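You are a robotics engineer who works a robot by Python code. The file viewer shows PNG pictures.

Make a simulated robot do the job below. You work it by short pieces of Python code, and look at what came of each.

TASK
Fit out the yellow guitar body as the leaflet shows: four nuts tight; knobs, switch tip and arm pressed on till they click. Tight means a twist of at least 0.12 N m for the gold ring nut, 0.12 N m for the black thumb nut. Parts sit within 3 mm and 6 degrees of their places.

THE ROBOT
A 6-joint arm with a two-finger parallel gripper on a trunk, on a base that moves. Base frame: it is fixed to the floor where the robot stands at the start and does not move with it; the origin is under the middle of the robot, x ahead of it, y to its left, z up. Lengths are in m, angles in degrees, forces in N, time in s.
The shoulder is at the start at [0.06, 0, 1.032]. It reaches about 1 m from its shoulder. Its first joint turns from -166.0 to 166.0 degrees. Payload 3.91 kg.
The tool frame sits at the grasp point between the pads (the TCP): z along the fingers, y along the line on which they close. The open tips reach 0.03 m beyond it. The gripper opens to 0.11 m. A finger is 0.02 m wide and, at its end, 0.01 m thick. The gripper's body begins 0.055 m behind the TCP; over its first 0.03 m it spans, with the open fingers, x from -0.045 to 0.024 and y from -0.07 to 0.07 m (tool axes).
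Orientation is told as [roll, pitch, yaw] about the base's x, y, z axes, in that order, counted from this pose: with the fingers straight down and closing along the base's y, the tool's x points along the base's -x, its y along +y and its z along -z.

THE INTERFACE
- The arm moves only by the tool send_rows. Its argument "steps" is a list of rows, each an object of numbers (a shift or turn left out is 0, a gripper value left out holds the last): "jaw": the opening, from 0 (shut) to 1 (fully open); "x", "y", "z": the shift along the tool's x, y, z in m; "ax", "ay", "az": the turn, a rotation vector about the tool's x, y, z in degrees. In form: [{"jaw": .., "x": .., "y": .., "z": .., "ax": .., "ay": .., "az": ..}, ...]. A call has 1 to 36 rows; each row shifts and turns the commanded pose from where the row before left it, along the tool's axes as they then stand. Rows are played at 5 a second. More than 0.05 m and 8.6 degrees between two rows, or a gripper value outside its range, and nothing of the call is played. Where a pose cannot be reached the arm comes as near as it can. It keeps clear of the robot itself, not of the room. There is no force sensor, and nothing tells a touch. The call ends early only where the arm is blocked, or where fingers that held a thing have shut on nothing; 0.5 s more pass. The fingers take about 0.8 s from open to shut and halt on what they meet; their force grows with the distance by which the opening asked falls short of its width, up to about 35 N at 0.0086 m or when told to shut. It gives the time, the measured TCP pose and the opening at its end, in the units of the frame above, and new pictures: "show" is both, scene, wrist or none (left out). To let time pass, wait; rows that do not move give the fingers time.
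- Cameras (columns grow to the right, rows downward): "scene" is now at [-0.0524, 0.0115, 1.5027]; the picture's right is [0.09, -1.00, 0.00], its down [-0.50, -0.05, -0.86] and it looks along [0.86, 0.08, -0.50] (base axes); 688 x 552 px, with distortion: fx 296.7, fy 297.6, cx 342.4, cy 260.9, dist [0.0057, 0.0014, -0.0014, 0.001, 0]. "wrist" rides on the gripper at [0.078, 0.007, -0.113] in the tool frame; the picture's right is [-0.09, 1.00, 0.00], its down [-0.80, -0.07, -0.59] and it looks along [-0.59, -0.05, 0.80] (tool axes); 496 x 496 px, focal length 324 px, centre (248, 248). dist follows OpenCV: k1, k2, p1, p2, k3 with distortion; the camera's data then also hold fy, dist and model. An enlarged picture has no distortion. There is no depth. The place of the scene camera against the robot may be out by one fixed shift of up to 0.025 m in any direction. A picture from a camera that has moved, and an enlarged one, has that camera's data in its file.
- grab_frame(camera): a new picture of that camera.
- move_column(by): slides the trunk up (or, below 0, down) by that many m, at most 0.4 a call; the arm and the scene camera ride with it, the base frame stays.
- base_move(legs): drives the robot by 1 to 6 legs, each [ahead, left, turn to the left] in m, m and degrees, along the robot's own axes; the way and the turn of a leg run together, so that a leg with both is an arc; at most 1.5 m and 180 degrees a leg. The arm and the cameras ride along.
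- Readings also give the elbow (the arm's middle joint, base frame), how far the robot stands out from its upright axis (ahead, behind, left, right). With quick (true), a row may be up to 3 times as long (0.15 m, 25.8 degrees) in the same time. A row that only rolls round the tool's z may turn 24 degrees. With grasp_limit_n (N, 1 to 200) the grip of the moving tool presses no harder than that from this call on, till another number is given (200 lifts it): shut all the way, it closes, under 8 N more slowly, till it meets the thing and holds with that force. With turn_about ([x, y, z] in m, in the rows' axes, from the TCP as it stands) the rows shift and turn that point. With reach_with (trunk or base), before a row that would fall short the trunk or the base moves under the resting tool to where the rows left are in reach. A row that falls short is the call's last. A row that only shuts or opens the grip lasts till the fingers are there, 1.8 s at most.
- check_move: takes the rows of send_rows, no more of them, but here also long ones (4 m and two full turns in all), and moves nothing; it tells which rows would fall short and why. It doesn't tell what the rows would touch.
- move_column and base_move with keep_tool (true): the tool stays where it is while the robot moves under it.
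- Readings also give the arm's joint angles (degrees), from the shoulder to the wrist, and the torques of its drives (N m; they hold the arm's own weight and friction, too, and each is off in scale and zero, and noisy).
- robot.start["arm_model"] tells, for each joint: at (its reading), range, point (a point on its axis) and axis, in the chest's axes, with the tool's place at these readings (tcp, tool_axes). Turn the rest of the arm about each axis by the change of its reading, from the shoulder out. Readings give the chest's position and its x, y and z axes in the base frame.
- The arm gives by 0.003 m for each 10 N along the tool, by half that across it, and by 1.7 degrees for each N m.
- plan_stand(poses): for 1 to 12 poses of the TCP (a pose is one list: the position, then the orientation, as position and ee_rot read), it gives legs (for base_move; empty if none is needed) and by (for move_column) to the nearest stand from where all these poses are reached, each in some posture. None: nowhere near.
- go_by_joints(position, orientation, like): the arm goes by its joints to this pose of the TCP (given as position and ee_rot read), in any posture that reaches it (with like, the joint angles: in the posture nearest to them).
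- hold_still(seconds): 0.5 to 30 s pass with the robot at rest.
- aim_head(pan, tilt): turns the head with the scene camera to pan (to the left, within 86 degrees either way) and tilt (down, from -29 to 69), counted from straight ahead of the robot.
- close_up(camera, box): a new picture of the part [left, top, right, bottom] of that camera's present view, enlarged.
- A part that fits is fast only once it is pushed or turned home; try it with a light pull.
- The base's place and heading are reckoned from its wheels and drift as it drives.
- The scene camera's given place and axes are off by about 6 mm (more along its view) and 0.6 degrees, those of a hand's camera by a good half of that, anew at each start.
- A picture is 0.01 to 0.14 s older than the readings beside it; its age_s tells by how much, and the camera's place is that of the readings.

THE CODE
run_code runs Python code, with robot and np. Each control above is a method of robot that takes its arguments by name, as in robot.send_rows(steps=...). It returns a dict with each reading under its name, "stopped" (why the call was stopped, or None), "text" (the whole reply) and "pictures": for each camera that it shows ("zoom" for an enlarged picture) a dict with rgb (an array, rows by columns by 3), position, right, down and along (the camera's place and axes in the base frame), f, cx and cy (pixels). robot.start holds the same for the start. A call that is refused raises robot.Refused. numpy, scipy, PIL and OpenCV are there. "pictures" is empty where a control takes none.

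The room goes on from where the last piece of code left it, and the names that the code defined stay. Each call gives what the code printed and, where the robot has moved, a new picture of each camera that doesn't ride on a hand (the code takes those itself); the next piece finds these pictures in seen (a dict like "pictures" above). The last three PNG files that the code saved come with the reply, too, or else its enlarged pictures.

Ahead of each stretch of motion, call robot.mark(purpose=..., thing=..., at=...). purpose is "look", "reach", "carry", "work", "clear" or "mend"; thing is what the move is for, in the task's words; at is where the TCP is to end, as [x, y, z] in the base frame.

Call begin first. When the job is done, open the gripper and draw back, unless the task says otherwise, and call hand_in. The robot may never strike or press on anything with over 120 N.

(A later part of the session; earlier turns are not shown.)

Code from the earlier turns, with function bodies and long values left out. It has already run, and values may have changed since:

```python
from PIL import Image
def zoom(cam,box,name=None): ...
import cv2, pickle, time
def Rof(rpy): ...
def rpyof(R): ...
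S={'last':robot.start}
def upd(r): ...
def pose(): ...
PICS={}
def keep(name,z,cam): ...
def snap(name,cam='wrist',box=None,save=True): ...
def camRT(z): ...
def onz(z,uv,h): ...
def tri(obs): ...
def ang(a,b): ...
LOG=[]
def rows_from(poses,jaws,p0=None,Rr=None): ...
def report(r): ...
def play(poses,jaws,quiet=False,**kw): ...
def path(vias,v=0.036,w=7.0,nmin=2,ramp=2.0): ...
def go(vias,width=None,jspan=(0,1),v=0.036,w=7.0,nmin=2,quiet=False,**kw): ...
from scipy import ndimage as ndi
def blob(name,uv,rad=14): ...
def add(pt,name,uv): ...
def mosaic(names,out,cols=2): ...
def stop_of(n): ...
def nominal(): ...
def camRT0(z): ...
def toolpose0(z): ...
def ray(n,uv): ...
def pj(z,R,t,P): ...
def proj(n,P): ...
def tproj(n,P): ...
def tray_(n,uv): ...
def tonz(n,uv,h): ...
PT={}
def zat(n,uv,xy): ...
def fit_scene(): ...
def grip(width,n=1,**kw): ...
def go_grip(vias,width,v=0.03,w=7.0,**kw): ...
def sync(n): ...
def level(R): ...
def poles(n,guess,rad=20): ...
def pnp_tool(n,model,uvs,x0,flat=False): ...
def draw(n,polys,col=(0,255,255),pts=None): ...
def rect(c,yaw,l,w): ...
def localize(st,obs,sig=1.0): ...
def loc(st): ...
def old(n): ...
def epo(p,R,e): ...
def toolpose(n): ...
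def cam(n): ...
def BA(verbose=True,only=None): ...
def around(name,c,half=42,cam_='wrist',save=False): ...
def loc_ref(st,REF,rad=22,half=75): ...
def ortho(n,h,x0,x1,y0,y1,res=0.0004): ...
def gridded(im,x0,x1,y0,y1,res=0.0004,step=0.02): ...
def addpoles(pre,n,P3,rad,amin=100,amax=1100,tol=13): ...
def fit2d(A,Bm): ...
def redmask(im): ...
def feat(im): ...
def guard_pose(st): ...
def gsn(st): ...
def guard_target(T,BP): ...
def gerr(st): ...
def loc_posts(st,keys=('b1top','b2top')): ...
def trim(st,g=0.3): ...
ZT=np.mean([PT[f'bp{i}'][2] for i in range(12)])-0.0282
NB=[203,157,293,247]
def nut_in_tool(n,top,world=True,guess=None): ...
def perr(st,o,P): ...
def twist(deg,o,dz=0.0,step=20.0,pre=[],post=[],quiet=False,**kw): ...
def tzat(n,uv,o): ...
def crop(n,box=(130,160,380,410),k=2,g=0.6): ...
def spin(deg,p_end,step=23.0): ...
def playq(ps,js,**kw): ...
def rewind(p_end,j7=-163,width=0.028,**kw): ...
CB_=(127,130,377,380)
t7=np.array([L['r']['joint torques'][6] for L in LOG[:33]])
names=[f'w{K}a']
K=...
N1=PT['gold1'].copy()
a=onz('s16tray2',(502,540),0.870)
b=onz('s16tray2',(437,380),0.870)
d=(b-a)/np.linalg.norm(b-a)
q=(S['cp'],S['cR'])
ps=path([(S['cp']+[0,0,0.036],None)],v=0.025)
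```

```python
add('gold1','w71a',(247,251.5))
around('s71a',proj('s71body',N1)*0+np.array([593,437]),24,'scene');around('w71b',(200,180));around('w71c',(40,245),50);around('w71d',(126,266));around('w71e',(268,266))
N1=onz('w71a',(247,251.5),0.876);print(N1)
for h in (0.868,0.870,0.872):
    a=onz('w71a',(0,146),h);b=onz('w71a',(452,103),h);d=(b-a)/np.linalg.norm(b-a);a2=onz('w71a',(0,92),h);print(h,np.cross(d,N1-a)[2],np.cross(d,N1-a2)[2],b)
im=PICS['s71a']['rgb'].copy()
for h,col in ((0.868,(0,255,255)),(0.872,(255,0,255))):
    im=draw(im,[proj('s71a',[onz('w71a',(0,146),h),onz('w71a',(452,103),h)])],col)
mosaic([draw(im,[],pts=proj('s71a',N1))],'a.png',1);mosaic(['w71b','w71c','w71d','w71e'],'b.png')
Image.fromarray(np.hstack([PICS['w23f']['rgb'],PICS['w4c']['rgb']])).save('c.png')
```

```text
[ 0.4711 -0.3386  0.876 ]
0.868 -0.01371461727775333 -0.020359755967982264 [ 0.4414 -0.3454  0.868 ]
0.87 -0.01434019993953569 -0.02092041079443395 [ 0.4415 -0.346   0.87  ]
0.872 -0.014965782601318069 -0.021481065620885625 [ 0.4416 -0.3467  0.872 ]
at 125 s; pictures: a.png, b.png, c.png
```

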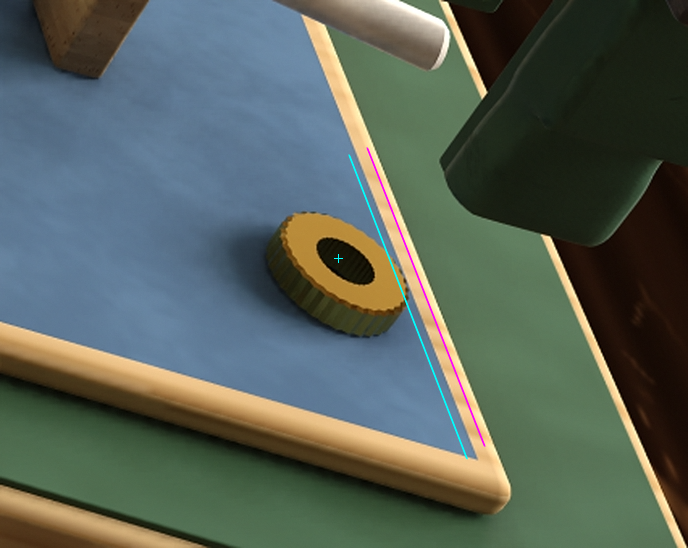

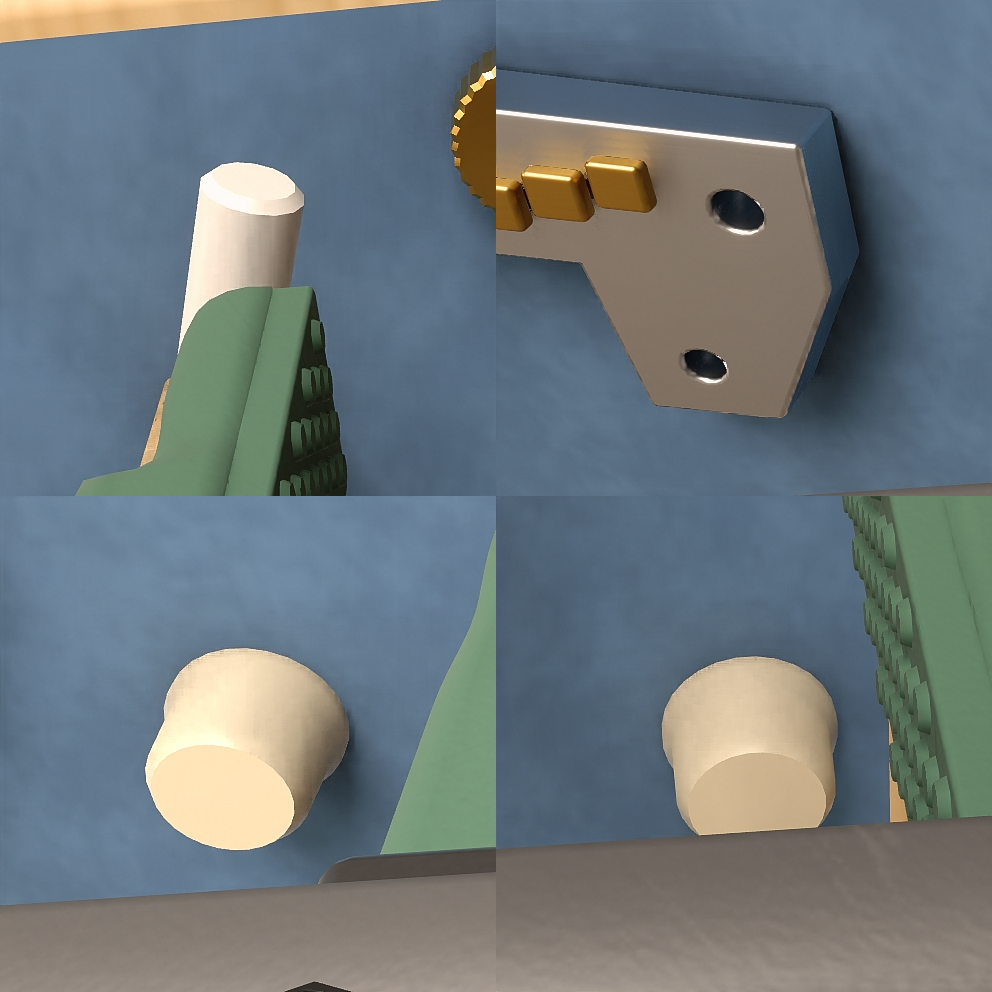

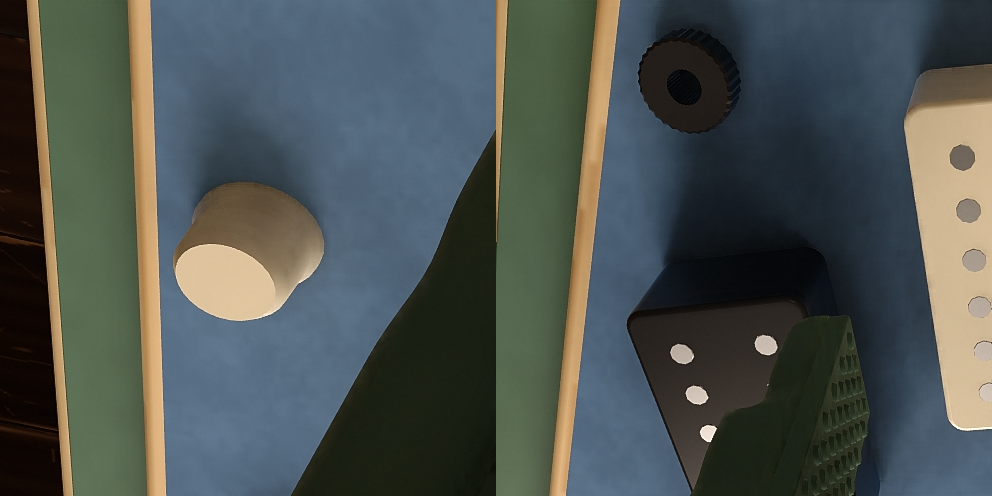

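```python
add('knob2','w71d',(223,301));add('brB','w71c',(241,211.5));add('brC','w71c',(209,365.5))
trim('w71',0.3)
tgt=np.array([N1[0],N1[1],ZT+0.0322])
ps=spin(86,[N1[0],N1[1],0.954],step=18);cp,cR=S['cp'],S['cR'];S['cp'],S['cR']=ps[-1];ps+=path([(tgt,-10)],v=0.016);S['cp'],S['cR']=cp,cR
r=playq(ps,[0.03/0.11]+[None]*(len(ps)-1))
snap('w72');snap('w72a','wrist',NB,save=False)
mosaic([draw('w72a',[],pts=proj('w72a',N1))],'a.png',1)
```

```text
t 128.0 pos [0.4735, -0.3392, 0.901] rot [0.2, 0.3, -9.7] grip 0.0297 err mm [ 2.4 -0.6  0.7] stopped None
   q [51.7, 46.5, 0.0, 80.9, -0.1, 52.9, -41.9] tau [0.79, -30.05, 0.25, -6.4, -0.62, -0.03, -0.05]
at 128 s; pictures: scene, w72.png, a.png
```

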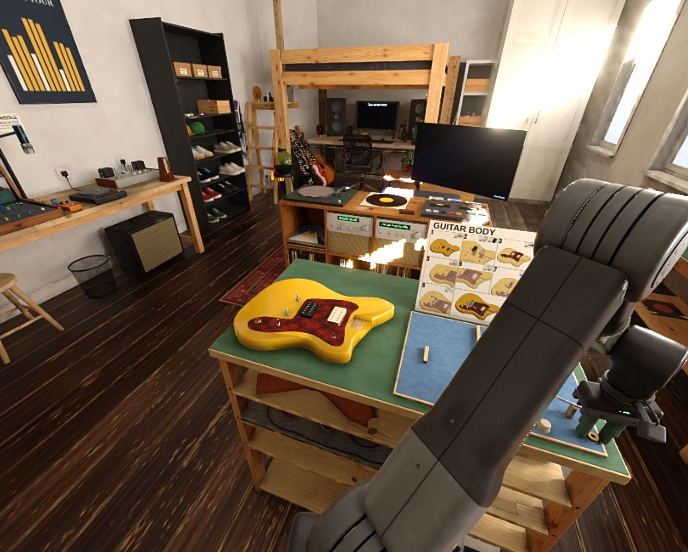

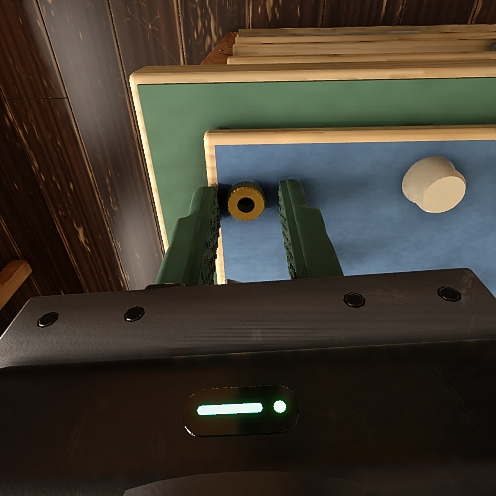

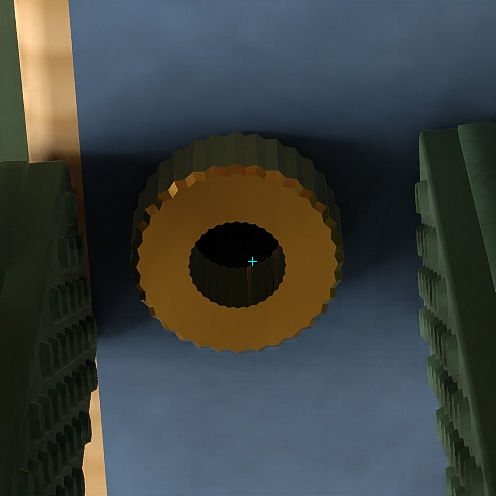

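```python
add('gold1','w72a',(237,265));around('w72k',(434,185),45)
r=grip(0.0,grasp_limit_n=22)
snap('w73a','wrist',NB,save=False)
if r['grip_width']>0.015:
    zt=(toolpose('w73a')[0][2]+toolpose('w72a')[0][2])/2-0.8758;o=tonz('w72a',(237,265),zt);o[1]=0;print(o)
    P=PT['P2'];robot.mark(purpose='carry',thing='gold ring nut',at=[float(P[0]),float(P[1]),0.941])
    Rn=Rof([0,0,200]);ob=o+[0,0,0.0075];tgt=P-Rn@ob+[0,0,0.004]
    r=go([(S['cp']+[-0.002,0,0.055],-10),((0.55,-0.12,0.99),65),(tgt+[-0.012,-0.04,0.016],186),(tgt,200)],w=8.4,v=0.04)
    loc_posts('w74',('B1',));snap('w74a','wrist',NB,save=False);perr('w74',ob,P)
    around('w74P1',proj('w74',PT['P1']))
    mosaic(['w74',draw('w74a',[],pts=proj('w74a',P)),draw('w74P1',[],pts=proj('w74P1',PT['P1'])),'w72k'],'a.png')
```

```text
t 129.1 pos [0.4732, -0.339, 0.9011] rot [-0.1, 0.2, -9.7] grip 0.0181 err mm [ 2.1 -0.4  0.8] stopped None
   q [51.6, 46.4, 0.0, 81.1, -0.3, 52.6, -41.8] tau [0.55, -28.84, 0.22, -5.97, -0.6, 0.13, 0.0]
[0.0007 0.     0.0247]
t 135.8 pos [0.7058, 0.3854, 0.9597] rot [0.1, -0.1, -160.0] grip 0.0181 err mm [ 0.2 -0.  -1.5] stopped None
   q [-33.8, 45.3, 0.0, 71.0, -0.1, 63.7, -166.1] tau [0.5, -31.0, 0.19, -8.17, -0.65, -0.05, -0.03]
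B1 [-4.5 -5.4] 2549
loc w74 [-0.23 -0.39  0.12 -0.12  0.01 -0.18] [0.2 0.2]
w74 tcp [0.7046 0.3848 0.96  ] [   0.1   -0.1 -160.1] part-post mm [-1.  -0.7  2.9] cmd err [-1.  -0.6 -1.1]
at 136 s; pictures: scene, a.png
```

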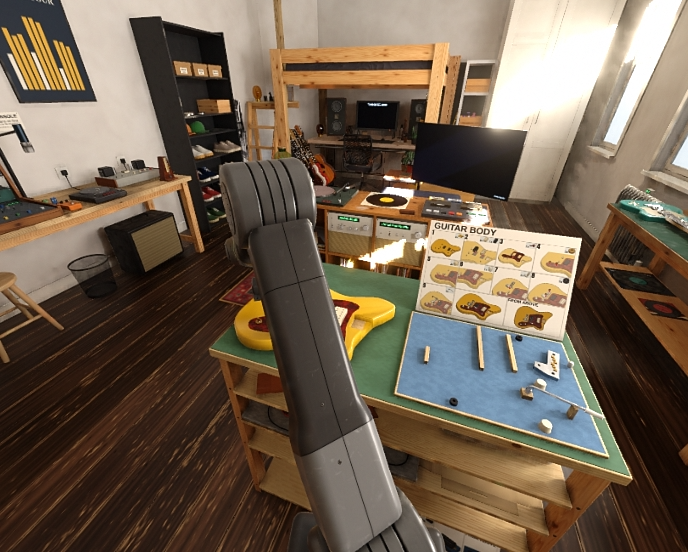

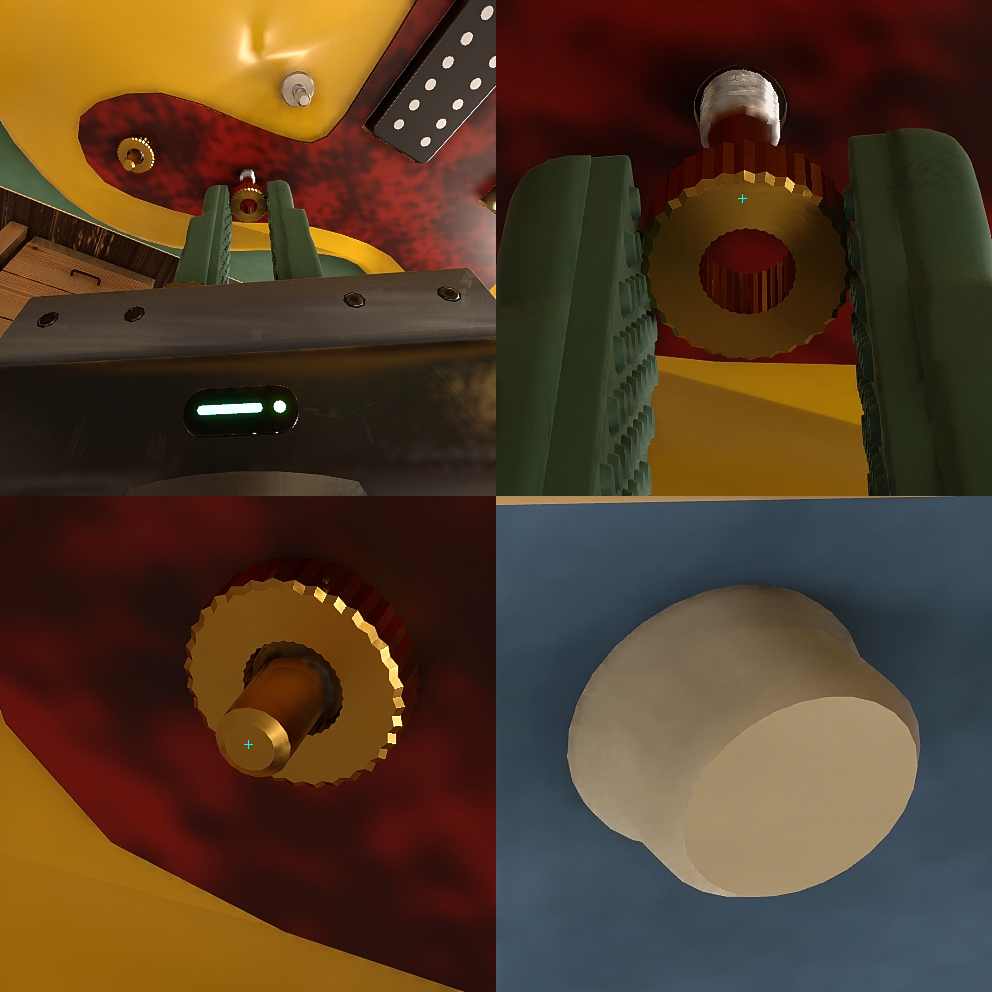

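```python
add('knob1','w72k',(304,300.5));add('P1','w74P1',(251,249));add('B1','w74B1',blob('w74B1',proj('w74B1',PT['B1']),42)[0]);loc('w74')
print('nut1 top',zat('w74P1',(293,191),PT['P1']))
o=tonz('w74a',(252,270),0.0247);ob=o+[0,0,0.0075];print(o);perr('w74',ob,P);trim('w74',0.6)
tgt=P-Rn@ob;tgt[2]=0.9395
r=go([(tgt+[0,0,0.017],200),(tgt,200)],v=0.005)
loc_posts('w75',('B1',));snap('w75a','wrist',NB,save=False);perr('w75',ob,P)
mosaic([crop('w75a',CB_)],'a.png',1)
```

```text
loc w74 [-0.18 -0.27  0.35 -0.1  -0.11 -0.78] [-0.5 -0.4  0.6  0.6]
nut1 top [0.7058 0.4457 0.912 ]
[0.0001 0.     0.0247]
w74 tcp [0.7047 0.3849 0.9603] [   0.1   -0.1 -160.2] part-post mm [-1.5 -0.8  3.1] cmd err [-0.9 -0.5 -0.9]
t 137.4 pos [0.7063, 0.3865, 0.9393] rot [0.1, -0.2, -160.0] grip 0.018 err mm [ 0.1  0.9 -0.2] stopped None
   q [-33.7, 47.0, 0.0, 71.6, 0.0, 61.4, -166.2] tau [1.71, -30.71, 0.21, -8.87, -0.94, -0.4, -0.06]
B1 [  0.5 -11.3] 3832
w75 tcp [0.7059 0.3859 0.9391] [   0.1   -0.2 -160.1] part-post mm [ -0.4   0.2 -18. ] cmd err [-0.3  0.3 -0.4]
at 137 s; pictures: scene, a.png
```

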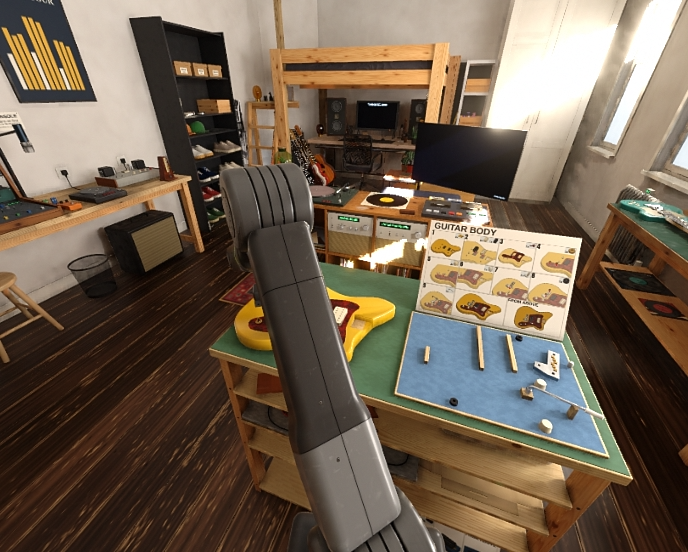

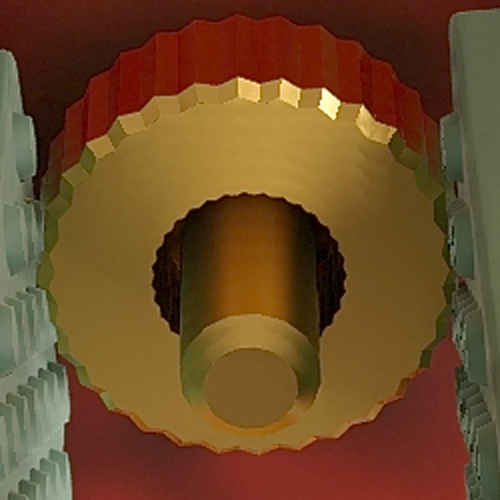

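```python
robot.mark(purpose='work',thing='gold ring nut',at=[float(P[0]),float(P[1]),0.936])
K=76;names=['w75a']
def nsnap():
    global K
    snap(f'w{K}a','wrist',NB,save=False);names.append(f'w{K}a');K+=1
def stroke(o,j7=168,pitch=0.00125,**kw):
    d=j7-S['last']['joint angles'][6];return twist(d,o,dz=pitch*d/360,step=22,**kw)
def recentre(z):
    p,R=toolpose(names[-1]);c=S['cp']+0.4*(p-S['cp']);return [c[0],c[1],z]
r=stroke([0.0002,0]);nsnap()
for z in (0.9382,0.9371):
    if r['stopped'] or abs(r['joint torques'][6])>0.15: break
    r=rewind(recentre(z),j7=-167,width=0.027);nsnap()
    if not 0.015<r['grip_width']<0.02: break
    r=stroke([0.0002,0]);nsnap()
mosaic([crop(n,CB_) for n in names[-6:]],'a.png',3)
```

```text
t 141.1 pos [0.7072, 0.3865, 0.9372] rot [-0.2, 0.0, -134.3] grip 0.0171 err mm [ 1.   0.9 -1.1] stopped None
   q [-33.7, 47.2, 0.0, 71.4, 0.2, 61.3, 167.9] tau [0.92, -31.5, 0.2, -7.38, -0.98, 0.02, 0.02]
t 145.9 pos [0.7075, 0.3866, 0.9379] rot [-0.3, -0.3, -159.1] grip 0.0181 err mm [ 1.   0.6 -0.3] stopped None
   q [-33.6, 47.1, 0.0, 71.5, 0.4, 61.5, -167.5] tau [0.44, -30.56, 0.27, -8.01, -0.8, 0.18, 0.05]
t 149.5 pos [0.7068, 0.3864, 0.9372] rot [-0.1, 0.3, -134.9] grip 0.018 err mm [0.3 0.5 0.2] stopped None
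   q [-33.6, 47.1, 0.0, 71.8, 0.3, 60.8, 168.4] tau [0.56, -29.38, 0.14, -7.03, -0.76, -0.21, 0.03]
t 154.6 pos [0.7079, 0.3872, 0.9356] rot [-0.3, -0.2, -159.2] grip 0.0167 err mm [ 1.3  1.6 -1.5] stopped None
   q [-33.6, 47.3, 0.0, 71.5, 0.4, 61.2, -167.4] tau [0.45, -30.62, 0.19, -8.03, -0.74, 0.14, -0.05]
t 158.3 pos [0.7071, 0.3864, 0.9345] rot [-0.3, -0.2, -134.9] grip 0.017 err mm [ 0.5  0.8 -1.4] stopped None
   q [-33.6, 47.5, 0.0, 71.5, 0.3, 61.2, 168.4] tau [0.67, -28.91, 0.19, -7.0, -0.77, -0.14, 0.01]
at 158 s; pictures: scene, a.png
```

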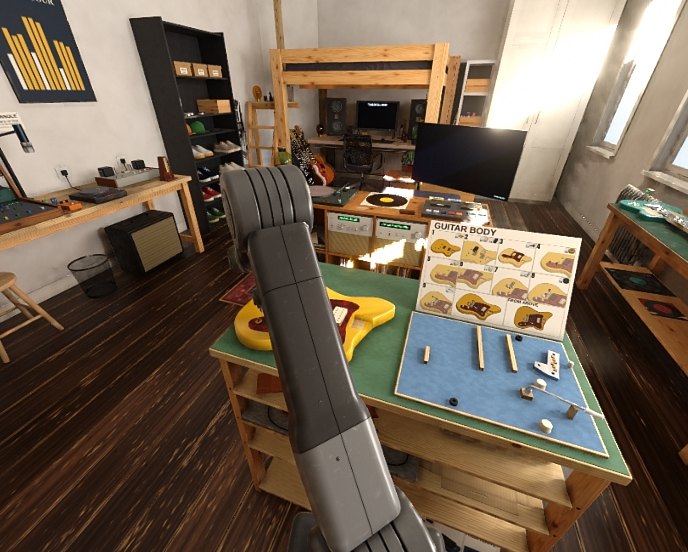

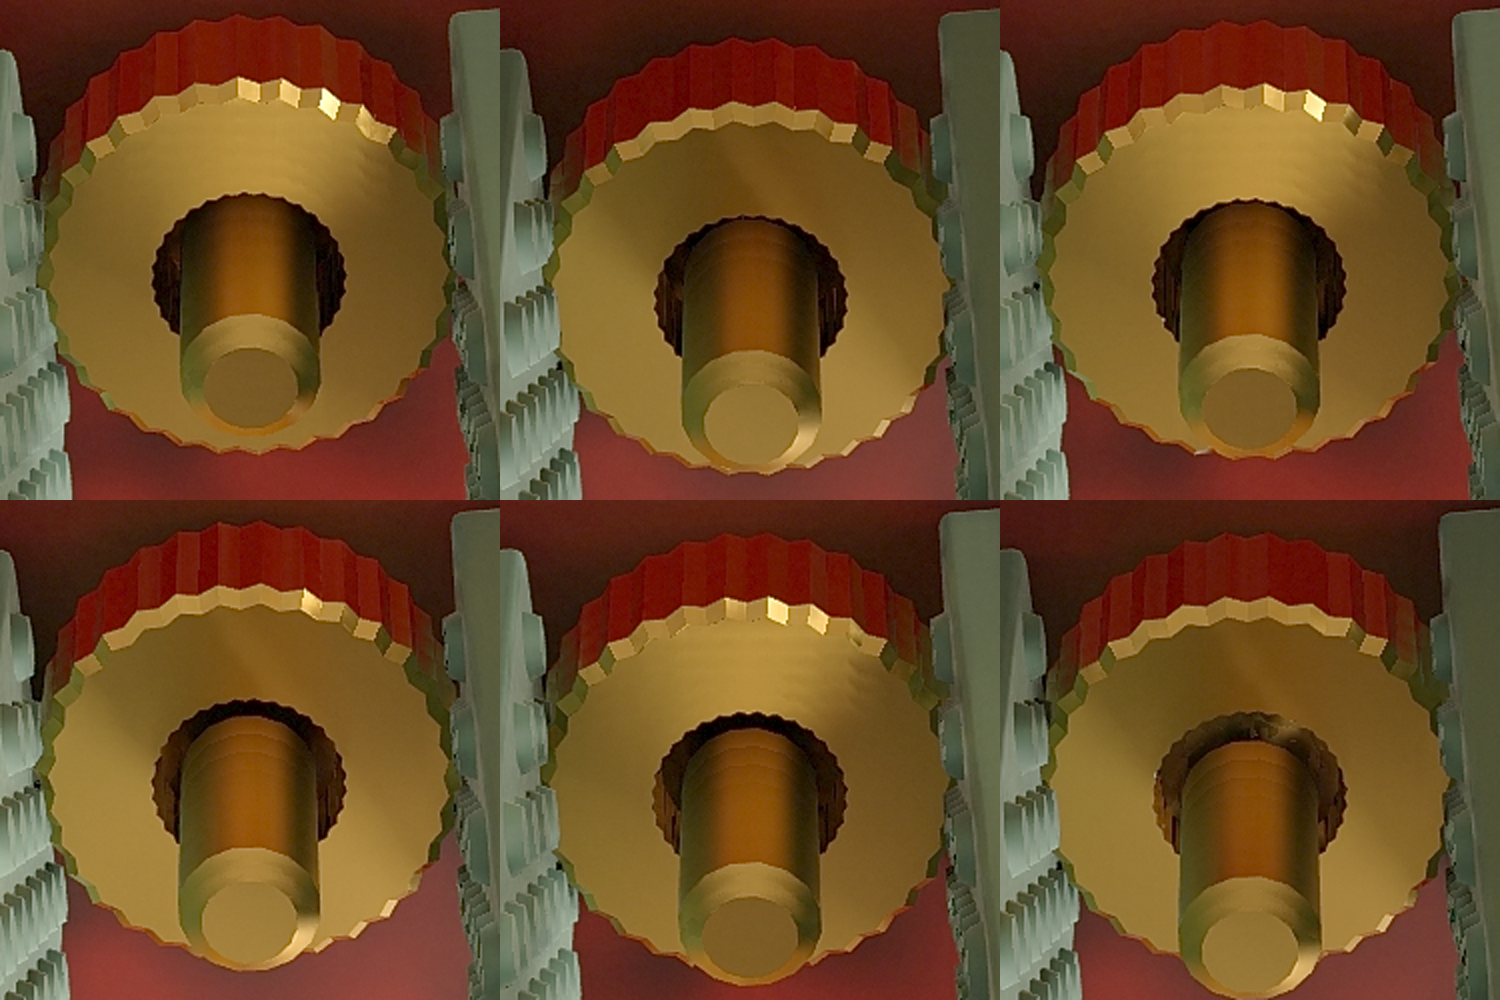

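```python
def finish(o,first,maxn=9,thr=0.21):
    r=twist(first,o,dz=0.0004,step=20);nsnap()
    for i in range(maxn):
        if r['joint torques'][6]>thr or r['stopped'] or r['joint angles'][6]>158: break
        r=twist(11,o,step=11);nsnap()
    return r
r=rewind(recentre(0.9368),j7=-90,width=0.027,grasp_limit_n=33);nsnap()
r=finish([0.0002,0],160)
mosaic([crop(n,CB_) for n in names[-6:]],'a.png',3)
```

```text
t 162.4 pos [0.7077, 0.3861, 0.9373] rot [0.1, -0.1, 123.8] grip 0.0176 err mm [1.  0.2 0.5] stopped None
   q [-33.7, 47.3, 0.0, 71.5, 0.2, 61.3, -90.3] tau [0.32, -30.93, 0.25, -7.74, -0.66, 0.13, 0.06]
t 164.5 pos [0.7073, 0.3853, 0.9349] rot [-0.2, 0.2, -36.2] grip 0.0181 err mm [ 0.4 -0.3 -1.5] stopped None
   q [-33.6, 47.5, 0.0, 71.5, 0.2, 61.1, 69.6] tau [0.58, -28.58, 0.29, -7.22, -0.45, 0.1, 0.25]
at 164 s; pictures: scene, a.png
```

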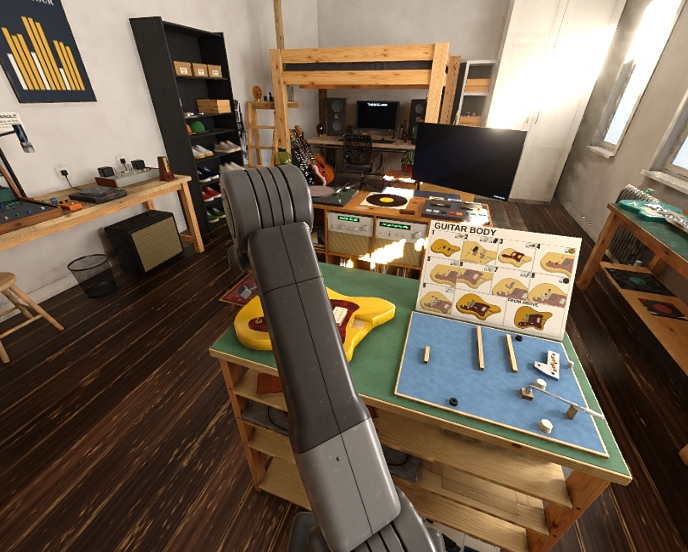

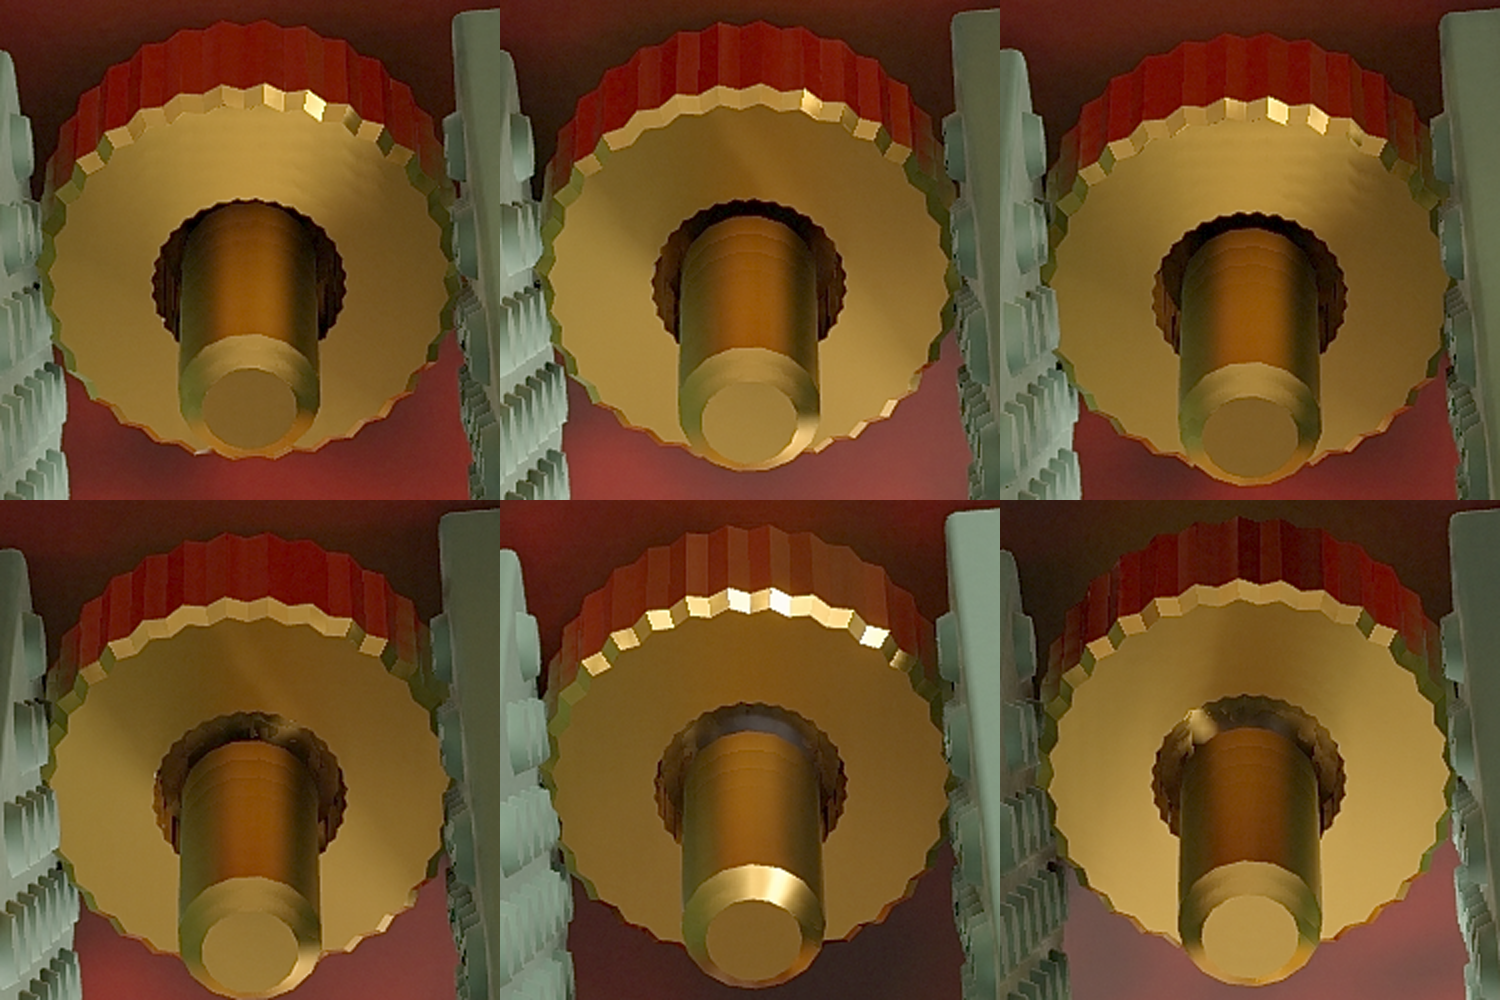

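```python
BA(only='knob|P1|P2|B1|gold|tn1')
K1=PT['knob1'].copy()
robot.mark(purpose='clear',thing='gold ring nut',at=[0.706,0.386,0.975])
q=(S['cp'],S['cR']);ps=path([(S['cp']+[0,0,0.036],None)],v=0.025)
r=play([q]+ps,[0.04/0.11]+[None]*len(ps))
snap('w90',save=False)
for k in('P2','B1','P1'): around('w90'+k,proj('w90',PT[k]))
robot.mark(purpose='reach',thing='knob',at=[float(K1[0]),float(K1[1]),0.902])
r=go([((0.66,0.25,0.985),-41),((K1[0]+0.012,K1[1]+0.04,0.968),-58),((K1[0],K1[1],0.935),-60)],v=0.042)
snap('w91');around('w91a',proj('w91',K1),45)
mosaic([draw('w90'+k,[],pts=proj('w90'+k,PT[k])) for k in('P2','B1','P1')]+[draw('w91a',[],pts=proj('w91a',K1))],'a.png')
```

```text
cam [-0.58 -0.89 -2.58 -4.21  0.7  -0.3  -0.42  0.98  0.07 -1.14  0.46  0.37] sd [0.25 0.19 0.71 0.87 0.95 0.69 0.12 0.16 0.59 0.32 0.26 1.22] rms 0.29 t [ 0.0779  0.006  -0.1159]
w71 [-0.13 -0.21 -0.16 -0.22  0.16  0.2 ]
w72 [ 0.11  0.41  0.02  0.09 -0.03  0.01]
w74 [ 0.11  0.24  0.1   0.11 -0.08 -0.25]
tn1 [ 0.525  -0.0712  0.8783] [0.3 0.3 0.8] [0.5 0.5 0.2 0.5 0.1 0.3 0.3 0.2]
knob1 [ 0.484  -0.2508  0.8856] [0.2 0.3 0.7] [0.1 0.2 0.2 0. ]
gold1 [ 0.4708 -0.3394  0.8768] [0.2 0.3 0.7] [0.4 0.5 0.5 0.4]
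knob2 [ 0.5906 -0.2903  0.8854] [0.3 0.3 0.8] [0.4 0.3]
gold2 [ 0.6768 -0.1877  0.8685] [0.6 1.8 3.6] [0.1 0.1]
P1 [0.7066 0.4461 0.9257] [0.3 0.2 0.9] [0.4 0.5]
P2 [0.7071 0.3866 0.9265] [0.3 0.3 0.9] [0.1 0.1]
B1 [0.7564 0.3744 0.9276] [0.2 0.3 1. ] [0.6 0.1 0.2]
t 166.1 pos [0.7079, 0.3844, 0.9704] rot [-0.3, 0.2, -36.2] grip 0.0398 err mm [ 1.  -1.2 -2. ] stopped None
   q [-33.6, 44.7, 0.0, 69.9, 0.2, 65.6, 69.6] tau [0.75, -30.82, 0.24, -8.02, -0.68, 0.09, -0.02]
t 171.0 pos [0.4857, -0.2527, 0.9316] rot [0.2, -0.1, -59.9] grip 0.0398 err mm [ 1.7 -1.9 -3.4] stopped None
   q [44.0, 37.2, 0.0, 92.1, 0.0, 50.5, 15.8] tau [0.16, -24.22, 0.25, -6.65, -0.56, 0.08, 0.02]
at 171 s; pictures: scene, w91.png, a.png
```

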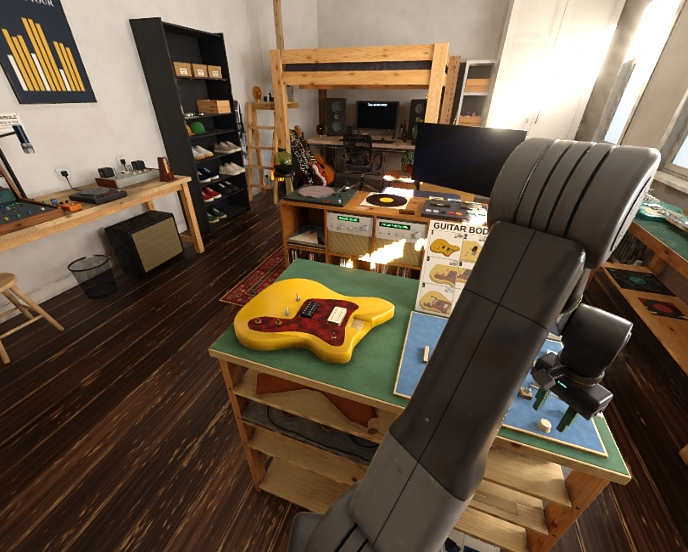

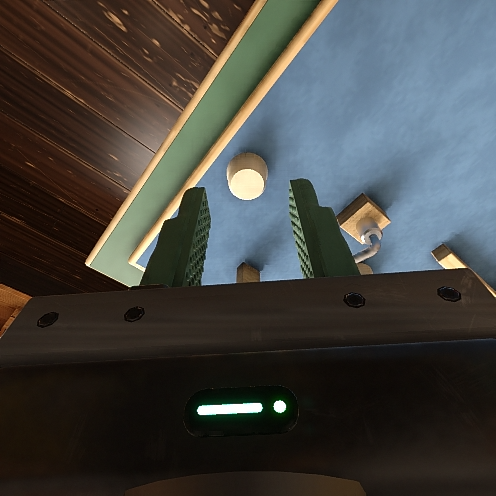

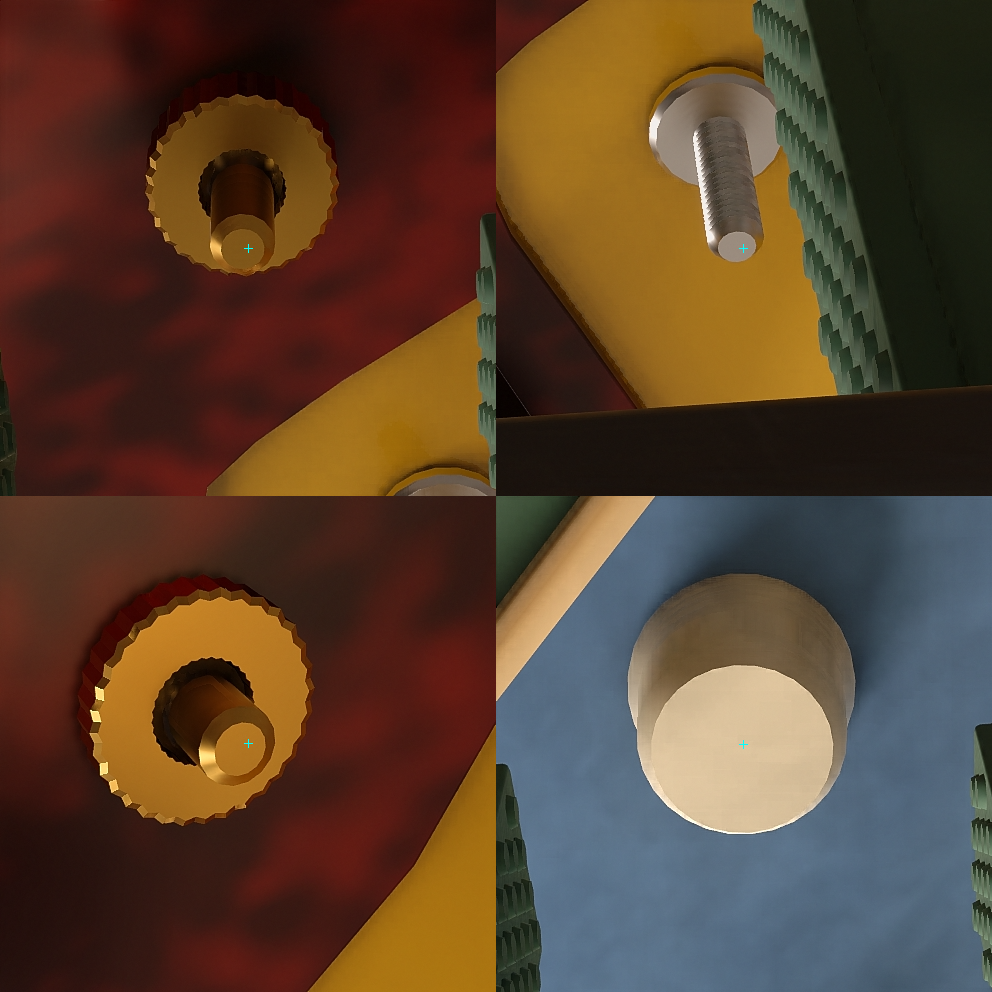

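```python
add('P2','w90P2',(242.5,248.5));add('B1','w90B1',(240.5,247));add('P1','w90P1',(241.5,253));add('knob1','w91a',(246,253.5))
around('w91h',(366,228))
BA(only='knob|P1|P2|B1')
K1=onz('w91a',(246,253.5),PT['knob1'][2]);ZT=np.mean([PT[f'bp{i}'][2] for i in range(12)])-0.0282;print(K1,ZT)
p,R=toolpose('w91');print('top d',np.linalg.norm(onz('w91a',(155,256),K1[2])-onz('w91a',(337,250),K1[2])),'body d',np.linalg.norm(onz('w91a',(141,245),K1[2]-.002)-onz('w91a',(351,238),K1[2]-.002)),'skirt',np.linalg.norm(onz('w91a',(132,190),ZT+.002)-onz('w91a',(359,183),ZT+.002)),zat('w91a',(243,77),K1+R[:,0]*0.012))
print('nut tops',zat('w90P2',(243,188),PT['P2']),zat('w90P1',(203,216),PT['P1']))
trim('w91',0.75)
r=go([((K1[0],K1[1],K1[2]+0.030-0.0125),-60)],v=0.016)
snap('w92a','wrist',NB,save=False)
mosaic([draw('w92a',[],pts=proj('w92a',K1)),'w91h'],'a.png')
```

```text
cam [-0.53 -0.8  -2.6  -3.84  0.45 -0.3  -0.41  1.    0.06 -1.19  0.39  0.45] sd [0.24 0.18 0.71 0.83 0.92 0.69 0.12 0.16 0.59 0.31 0.25 1.21] rms 0.3 t [ 0.078   0.0061 -0.1159]
w74 [ 0.12  0.07  0.15  0.09 -0.07 -0.16]
w90 [ 0.03  0.34  0.09  0.07 -0.09  0.37]
w91 [-0.06  0.24 -0.11  0.11  0.03 -0.  ]
knob1 [ 0.484  -0.251   0.8857] [0.2 0.2 0.7] [0.3 0.1 0.4 0.1 0.3]
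knob2 [ 0.5906 -0.2903  0.8856] [0.3 0.3 0.8] [0.3 0.2]
P1 [0.7066 0.4459 0.9258] [0.2 0.2 0.8] [0.7 0.4 0.4]
P2 [0.707  0.3864 0.9262] [0.2 0.2 0.8] [0.4 0.2 0.2]
B1 [0.7564 0.3741 0.9271] [0.2 0.2 0.8] [0.7 0.1 0.3 0.5]
[ 0.484  -0.251   0.8857] 0.8687862457541646
top d 0.017967855609709225 body d 0.020901177234236533 skirt 0.0239006093711454 [ 0.4787 -0.2403  0.8698]
nut tops [0.7071 0.3864 0.9127] [0.7066 0.4458 0.9126]
t 172.2 pos [0.4858, -0.2507, 0.9018] rot [-0.4, 0.2, -59.7] grip 0.0398 err mm [ 1.8  0.3 -1.4] stopped None
   q [43.8, 40.3, 0.0, 93.1, -0.4, 46.8, 16.3] tau [0.58, -25.75, 0.29, -5.84, -0.55, -0.01, -0.05]
at 172 s; pictures: scene, a.png
```

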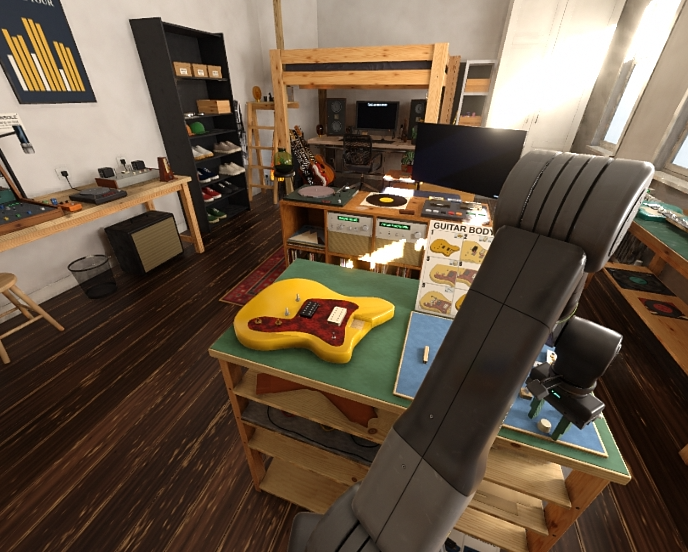

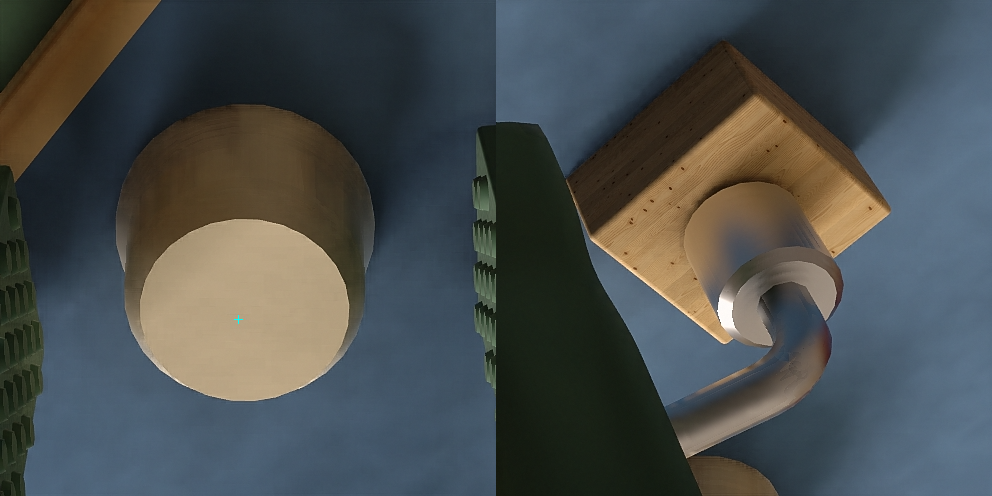

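```python
add('knob1','w92a',(244.5,311));loc('w92')
r=grip(0.0,grasp_limit_n=200)
snap('w93a','wrist',NB,save=False)
def loc_posts(st,keys):
    snap(st,save=False);obs=[]
    for k in keys:
        n=st+k;c0=proj(st,PT[k])
        if not(8<c0[0]<488 and 8<c0[1]<275): continue
        around(n,c0);uv=proj(n,PT[k]);c=disc(n,PT[k],0.002);print(k,(c[0]-uv).round(1),round(c[1],1))
        if c[1]>3: obs.append((n,PT[k],c[0]));add(k,n,c[0])
    if obs: localize(st,obs)
def circ(c,r,n=72): a=np.linspace(0,2*np.pi,n,endpoint=False);return np.array(c)+r*np.c_[np.cos(a),np.sin(a),0*a]
def disc(n,c,r,rng=22,pr=None):
    """find an evenly shaded flat disc of known radius near its predicted place"""
    pr=pr or proj;im=cv2.GaussianBlur(PICS[n]['rgb'].astype(np.float32),(0,0),0.9)
    gx=cv2.Sobel(im,cv2.CV_32F,1,0)/8;gy=cv2.Sobel(im,cv2.CV_32F,0,1)/8;G=np.sqrt((gx**2+gy**2).sum(2))
    c0=pr(n,c);E=pr(n,circ(c,r));T=np.roll(E,-1,0)-np.roll(E,1,0);N=np.c_[T[:,1],-T[:,0]];N/=np.linalg.norm(N,axis=1)[:,None]
    I=np.r_[pr(n,circ(c,r*.75,36)),pr(n,circ(c,r*.45,20))]
    def sc(D):
        Q=E[None]+D[:,None]-0.5;co=[Q[...,1],Q[...,0]]
        g=np.sqrt(sum((ndi.map_coordinates(gx[...,k],co,order=1)*N[:,0]+ndi.map_coordinates(gy[...,k],co,order=1)*N[:,1])**2 for k in range(3)))
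        Q=I[None]+D[:,None]-0.5
        return np.sqrt(np.minimum(g,40)).mean(1)**2-1.5*ndi.map_coordinates(G,[Q[...,1],Q[...,0]],order=1).mean(1)
    D=np.array(np.meshgrid(np.arange(-rng,rng+1.),np.arange(-rng,rng+1.))).reshape(2,-1).T;d=D[np.argmax(sc(D))]
    D=d+np.array(np.meshgrid(np.arange(-1,1.01,.25),np.arange(-1,1.01,.25))).reshape(2,-1).T;s=sc(D);return c0+D[np.argmax(s)],float(s.max())
if r['grip_width']>0.015:
    zt=toolpose('w92a')[0][2]-K1[2];o=tonz('w92a',(244.5,311),zt);o[1]=0;c=disc('w93a',o,0.009,pr=tproj);o=tonz('w93a',c[0],zt);print(c,o)
    trim('w92a',0.4)
    P=PT['P1'];robot.mark(purpose='carry',thing='knob',at=[float(P[0]),float(P[1]),0.947])
    YK=18;Rn=Rof([0,0,YK]);ob=o+[0,0,0.017];tgt=P-Rn@ob+[0,0,0.004]
    r=go([(S['cp']+[0.002,0.004,0.05],-57),((0.56,-0.05,0.985),-33),(tgt+[-0.01,-0.035,0.016],YK-4),(tgt,YK)],v=0.04)
    loc_posts('w94',('B1','P2'));snap('w94a','wrist',NB,save=False);c=disc('w94a',o,0.009,pr=tproj);print(c);perr('w94',ob,P)
    mosaic(['w94',draw('w94a',[tproj('w94a',circ(o,.009)),tproj('w94a',circ(ob,.012)),proj('w94a',circ([P[0],P[1],0.9126],.009))])]+[draw('w94'+k,[proj('w94'+k,circ(PT[k],.002))]) for k in('B1','P2')],'a.png')
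```

```text
loc w92 [-0.2  -0.69  0.32 -0.09  0.03  0.01] [-0.3  0.4]
t 173.2 pos [0.4863, -0.2506, 0.9023] rot [-0.4, 0.3, -59.7] grip 0.0221 err mm [ 2.3  0.4 -0.9] stopped None
   q [43.7, 40.3, 0.0, 93.0, -0.4, 47.0, 16.3] tau [0.42, -25.29, 0.1, -6.05, -0.57, 0.01, 0.01]
(array([251.1511, 309.2688]), 29.71349043051163) [0.0007 0.0001 0.0168]
t 178.8 pos [0.7097, 0.4458, 0.965] rot [-0.1, 0.2, 17.6] grip 0.0221 err mm [ 2.5 -0.3  1.4] stopped None
   q [-38.3, 48.6, 0.0, 63.5, 0.1, 67.9, 20.5] tau [0.09, -32.93, 0.34, -8.29, -0.72, -0.01, 0.02]
B1 [-0.8 -4.8] 37.6
P2 [-1.5 -6.8] 19.1
loc w94 [ 0.47  0.14  0.14 -0.02 -0.14 -0.01] [-0.4 -0.2  0.3  0.5]
(array([250.9011, 309.2688]), 20.42060581333836)
w94 tcp [0.7097 0.4459 0.9653] [-0.1  0.1 17.7] part-post mm [ 2.4 -0.2  5.7] cmd err [ 2.4 -0.2  1.7]
at 179 s; pictures: scene, a.png
```

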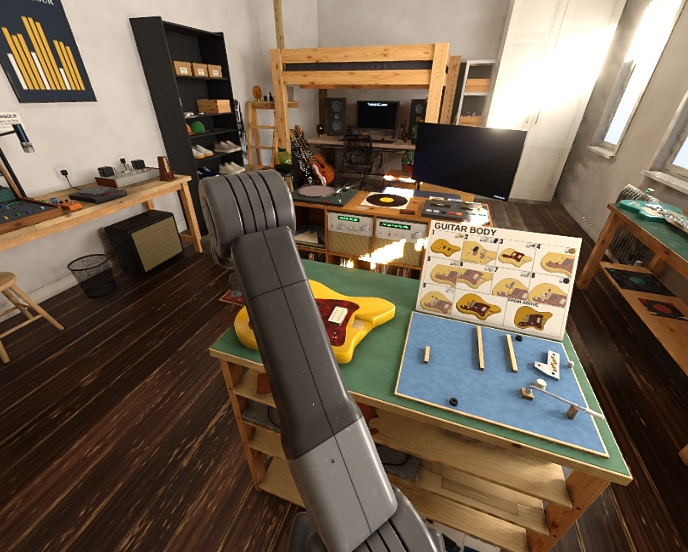

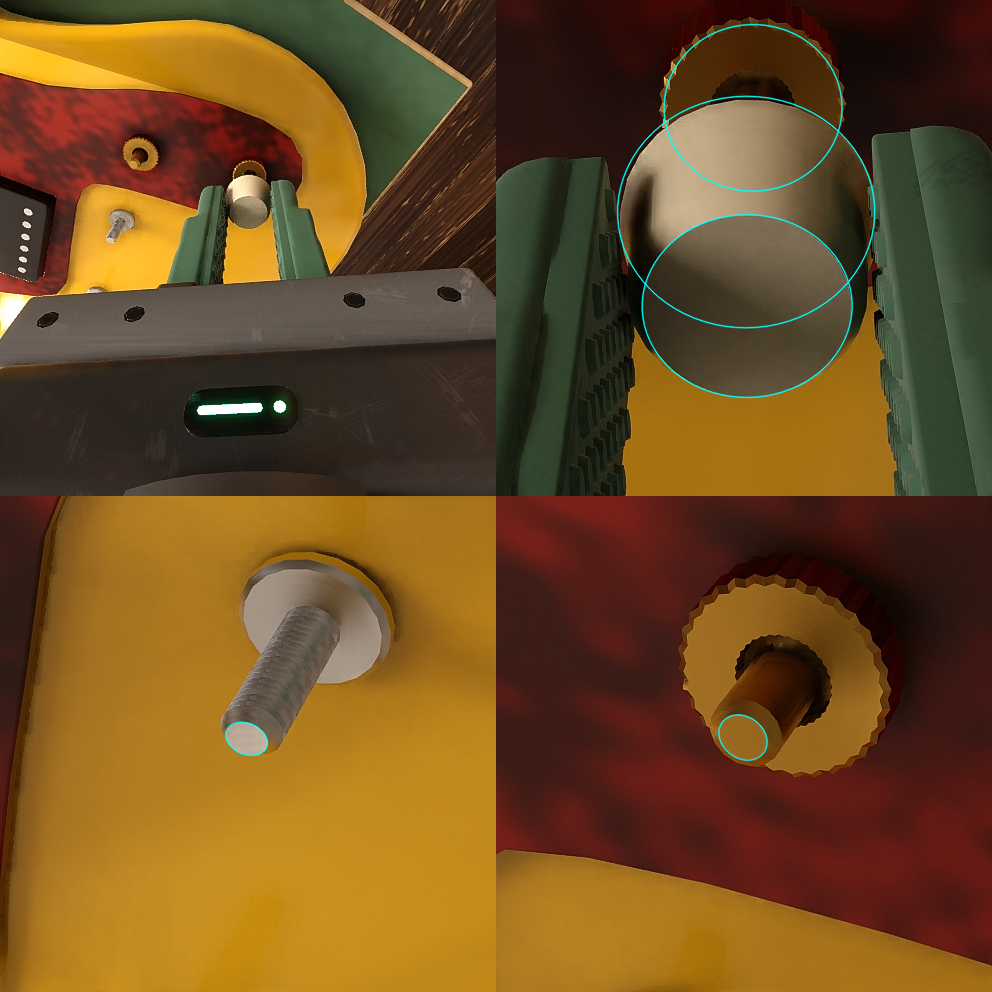

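```python
def approach(ob,P,yaw,keys,hs=(0.0015,0.0008),tol=0.0007,last=None):
    global K
    Rn=Rof([0,0,yaw]);tgt=P-Rn@ob
    for h in hs:
        trim(last,0.85)
        r=go([(tgt+[0,0,h],yaw)],v=0.003)
        last=f'w{K}';K+=1;loc_posts(last,keys);e=perr(last,ob,P)
        if np.linalg.norm(e[:2])<tol: return True,last
    return False,last
K=95
ok,last=approach(ob,P,YK,('B1','P2'),last='w94')
tgt=P-Rn@ob
def kview(st,o,ob,P,r1=.009,r2=.012):
    snap(st+'a','wrist',NB,save=False);c=disc(st+'a',o,r1,pr=tproj,rng=30);print('top px shift',(c[0]-tproj(st+'a',o)).round(1),round(c[1],1))
    return draw(st+'a',[tproj(st+'a',circ(o,r1))])
if ok:
    trim(last,0.5);robot.mark(purpose='work',thing='knob',at=[float(P[0]),float(P[1]),0.947])
    r=go([(tgt+[0,0,-0.007],YK)],v=0.003)
    last=f'w{K}';K+=1;loc_posts(last,('B1','P2'));e=perr(last,ob,P)
mosaic([kview(last,o,ob,P)],'a.png',1)
```

```text
t 180.0 pos [0.7072, 0.4467, 0.962] rot [-0.1, 0.3, 17.6] grip 0.0221 err mm [-0.   0.6  0.9] stopped None
   q [-38.4, 48.8, 0.0, 63.9, 0.1, 67.3, 20.6] tau [-0.08, -32.13, 0.3, -8.3, -0.68, -0.06, 0.05]
B1 [-0.5 -9. ] 38.2
P2 [ -0.2 -11.8] 19.4
loc w95 [ 0.8   0.13  0.33 -0.12 -0.2   0.35] [-0.  -0.1 -0.   0.7]
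w95 tcp [0.708  0.4462 0.9617] [-0.1  0.2 17.7] part-post mm [0.7 0.  2.1] cmd err [0.8 0.1 0.6]
t 181.1 pos [0.7071, 0.4464, 0.9538] rot [0.4, -0.3, 18.2] grip 0.0221 err mm [-0.1  0.3  1.2] stopped None
   q [-38.3, 49.0, 0.0, 64.8, 0.3, 65.7, 20.0] tau [0.44, -32.35, 0.38, -8.34, -0.72, -0.17, -0.01]
B1 [  1.2 -12.2] 28.8
P2 [  1.  -16.2] 18.4
loc w96 [ 1.08  0.06  0.5  -0.22 -0.23  0.22] [-0.4 -0.3  0.3  1. ]
w96 tcp [0.7074 0.4456 0.9538] [ 0.3 -0.2 18.2] part-post mm [ 0.3 -0.2 -5.8] cmd err [ 0.2 -0.5  1.2]
top px shift [-0.5  0.5] 18.5
at 181 s; pictures: scene, a.png
```

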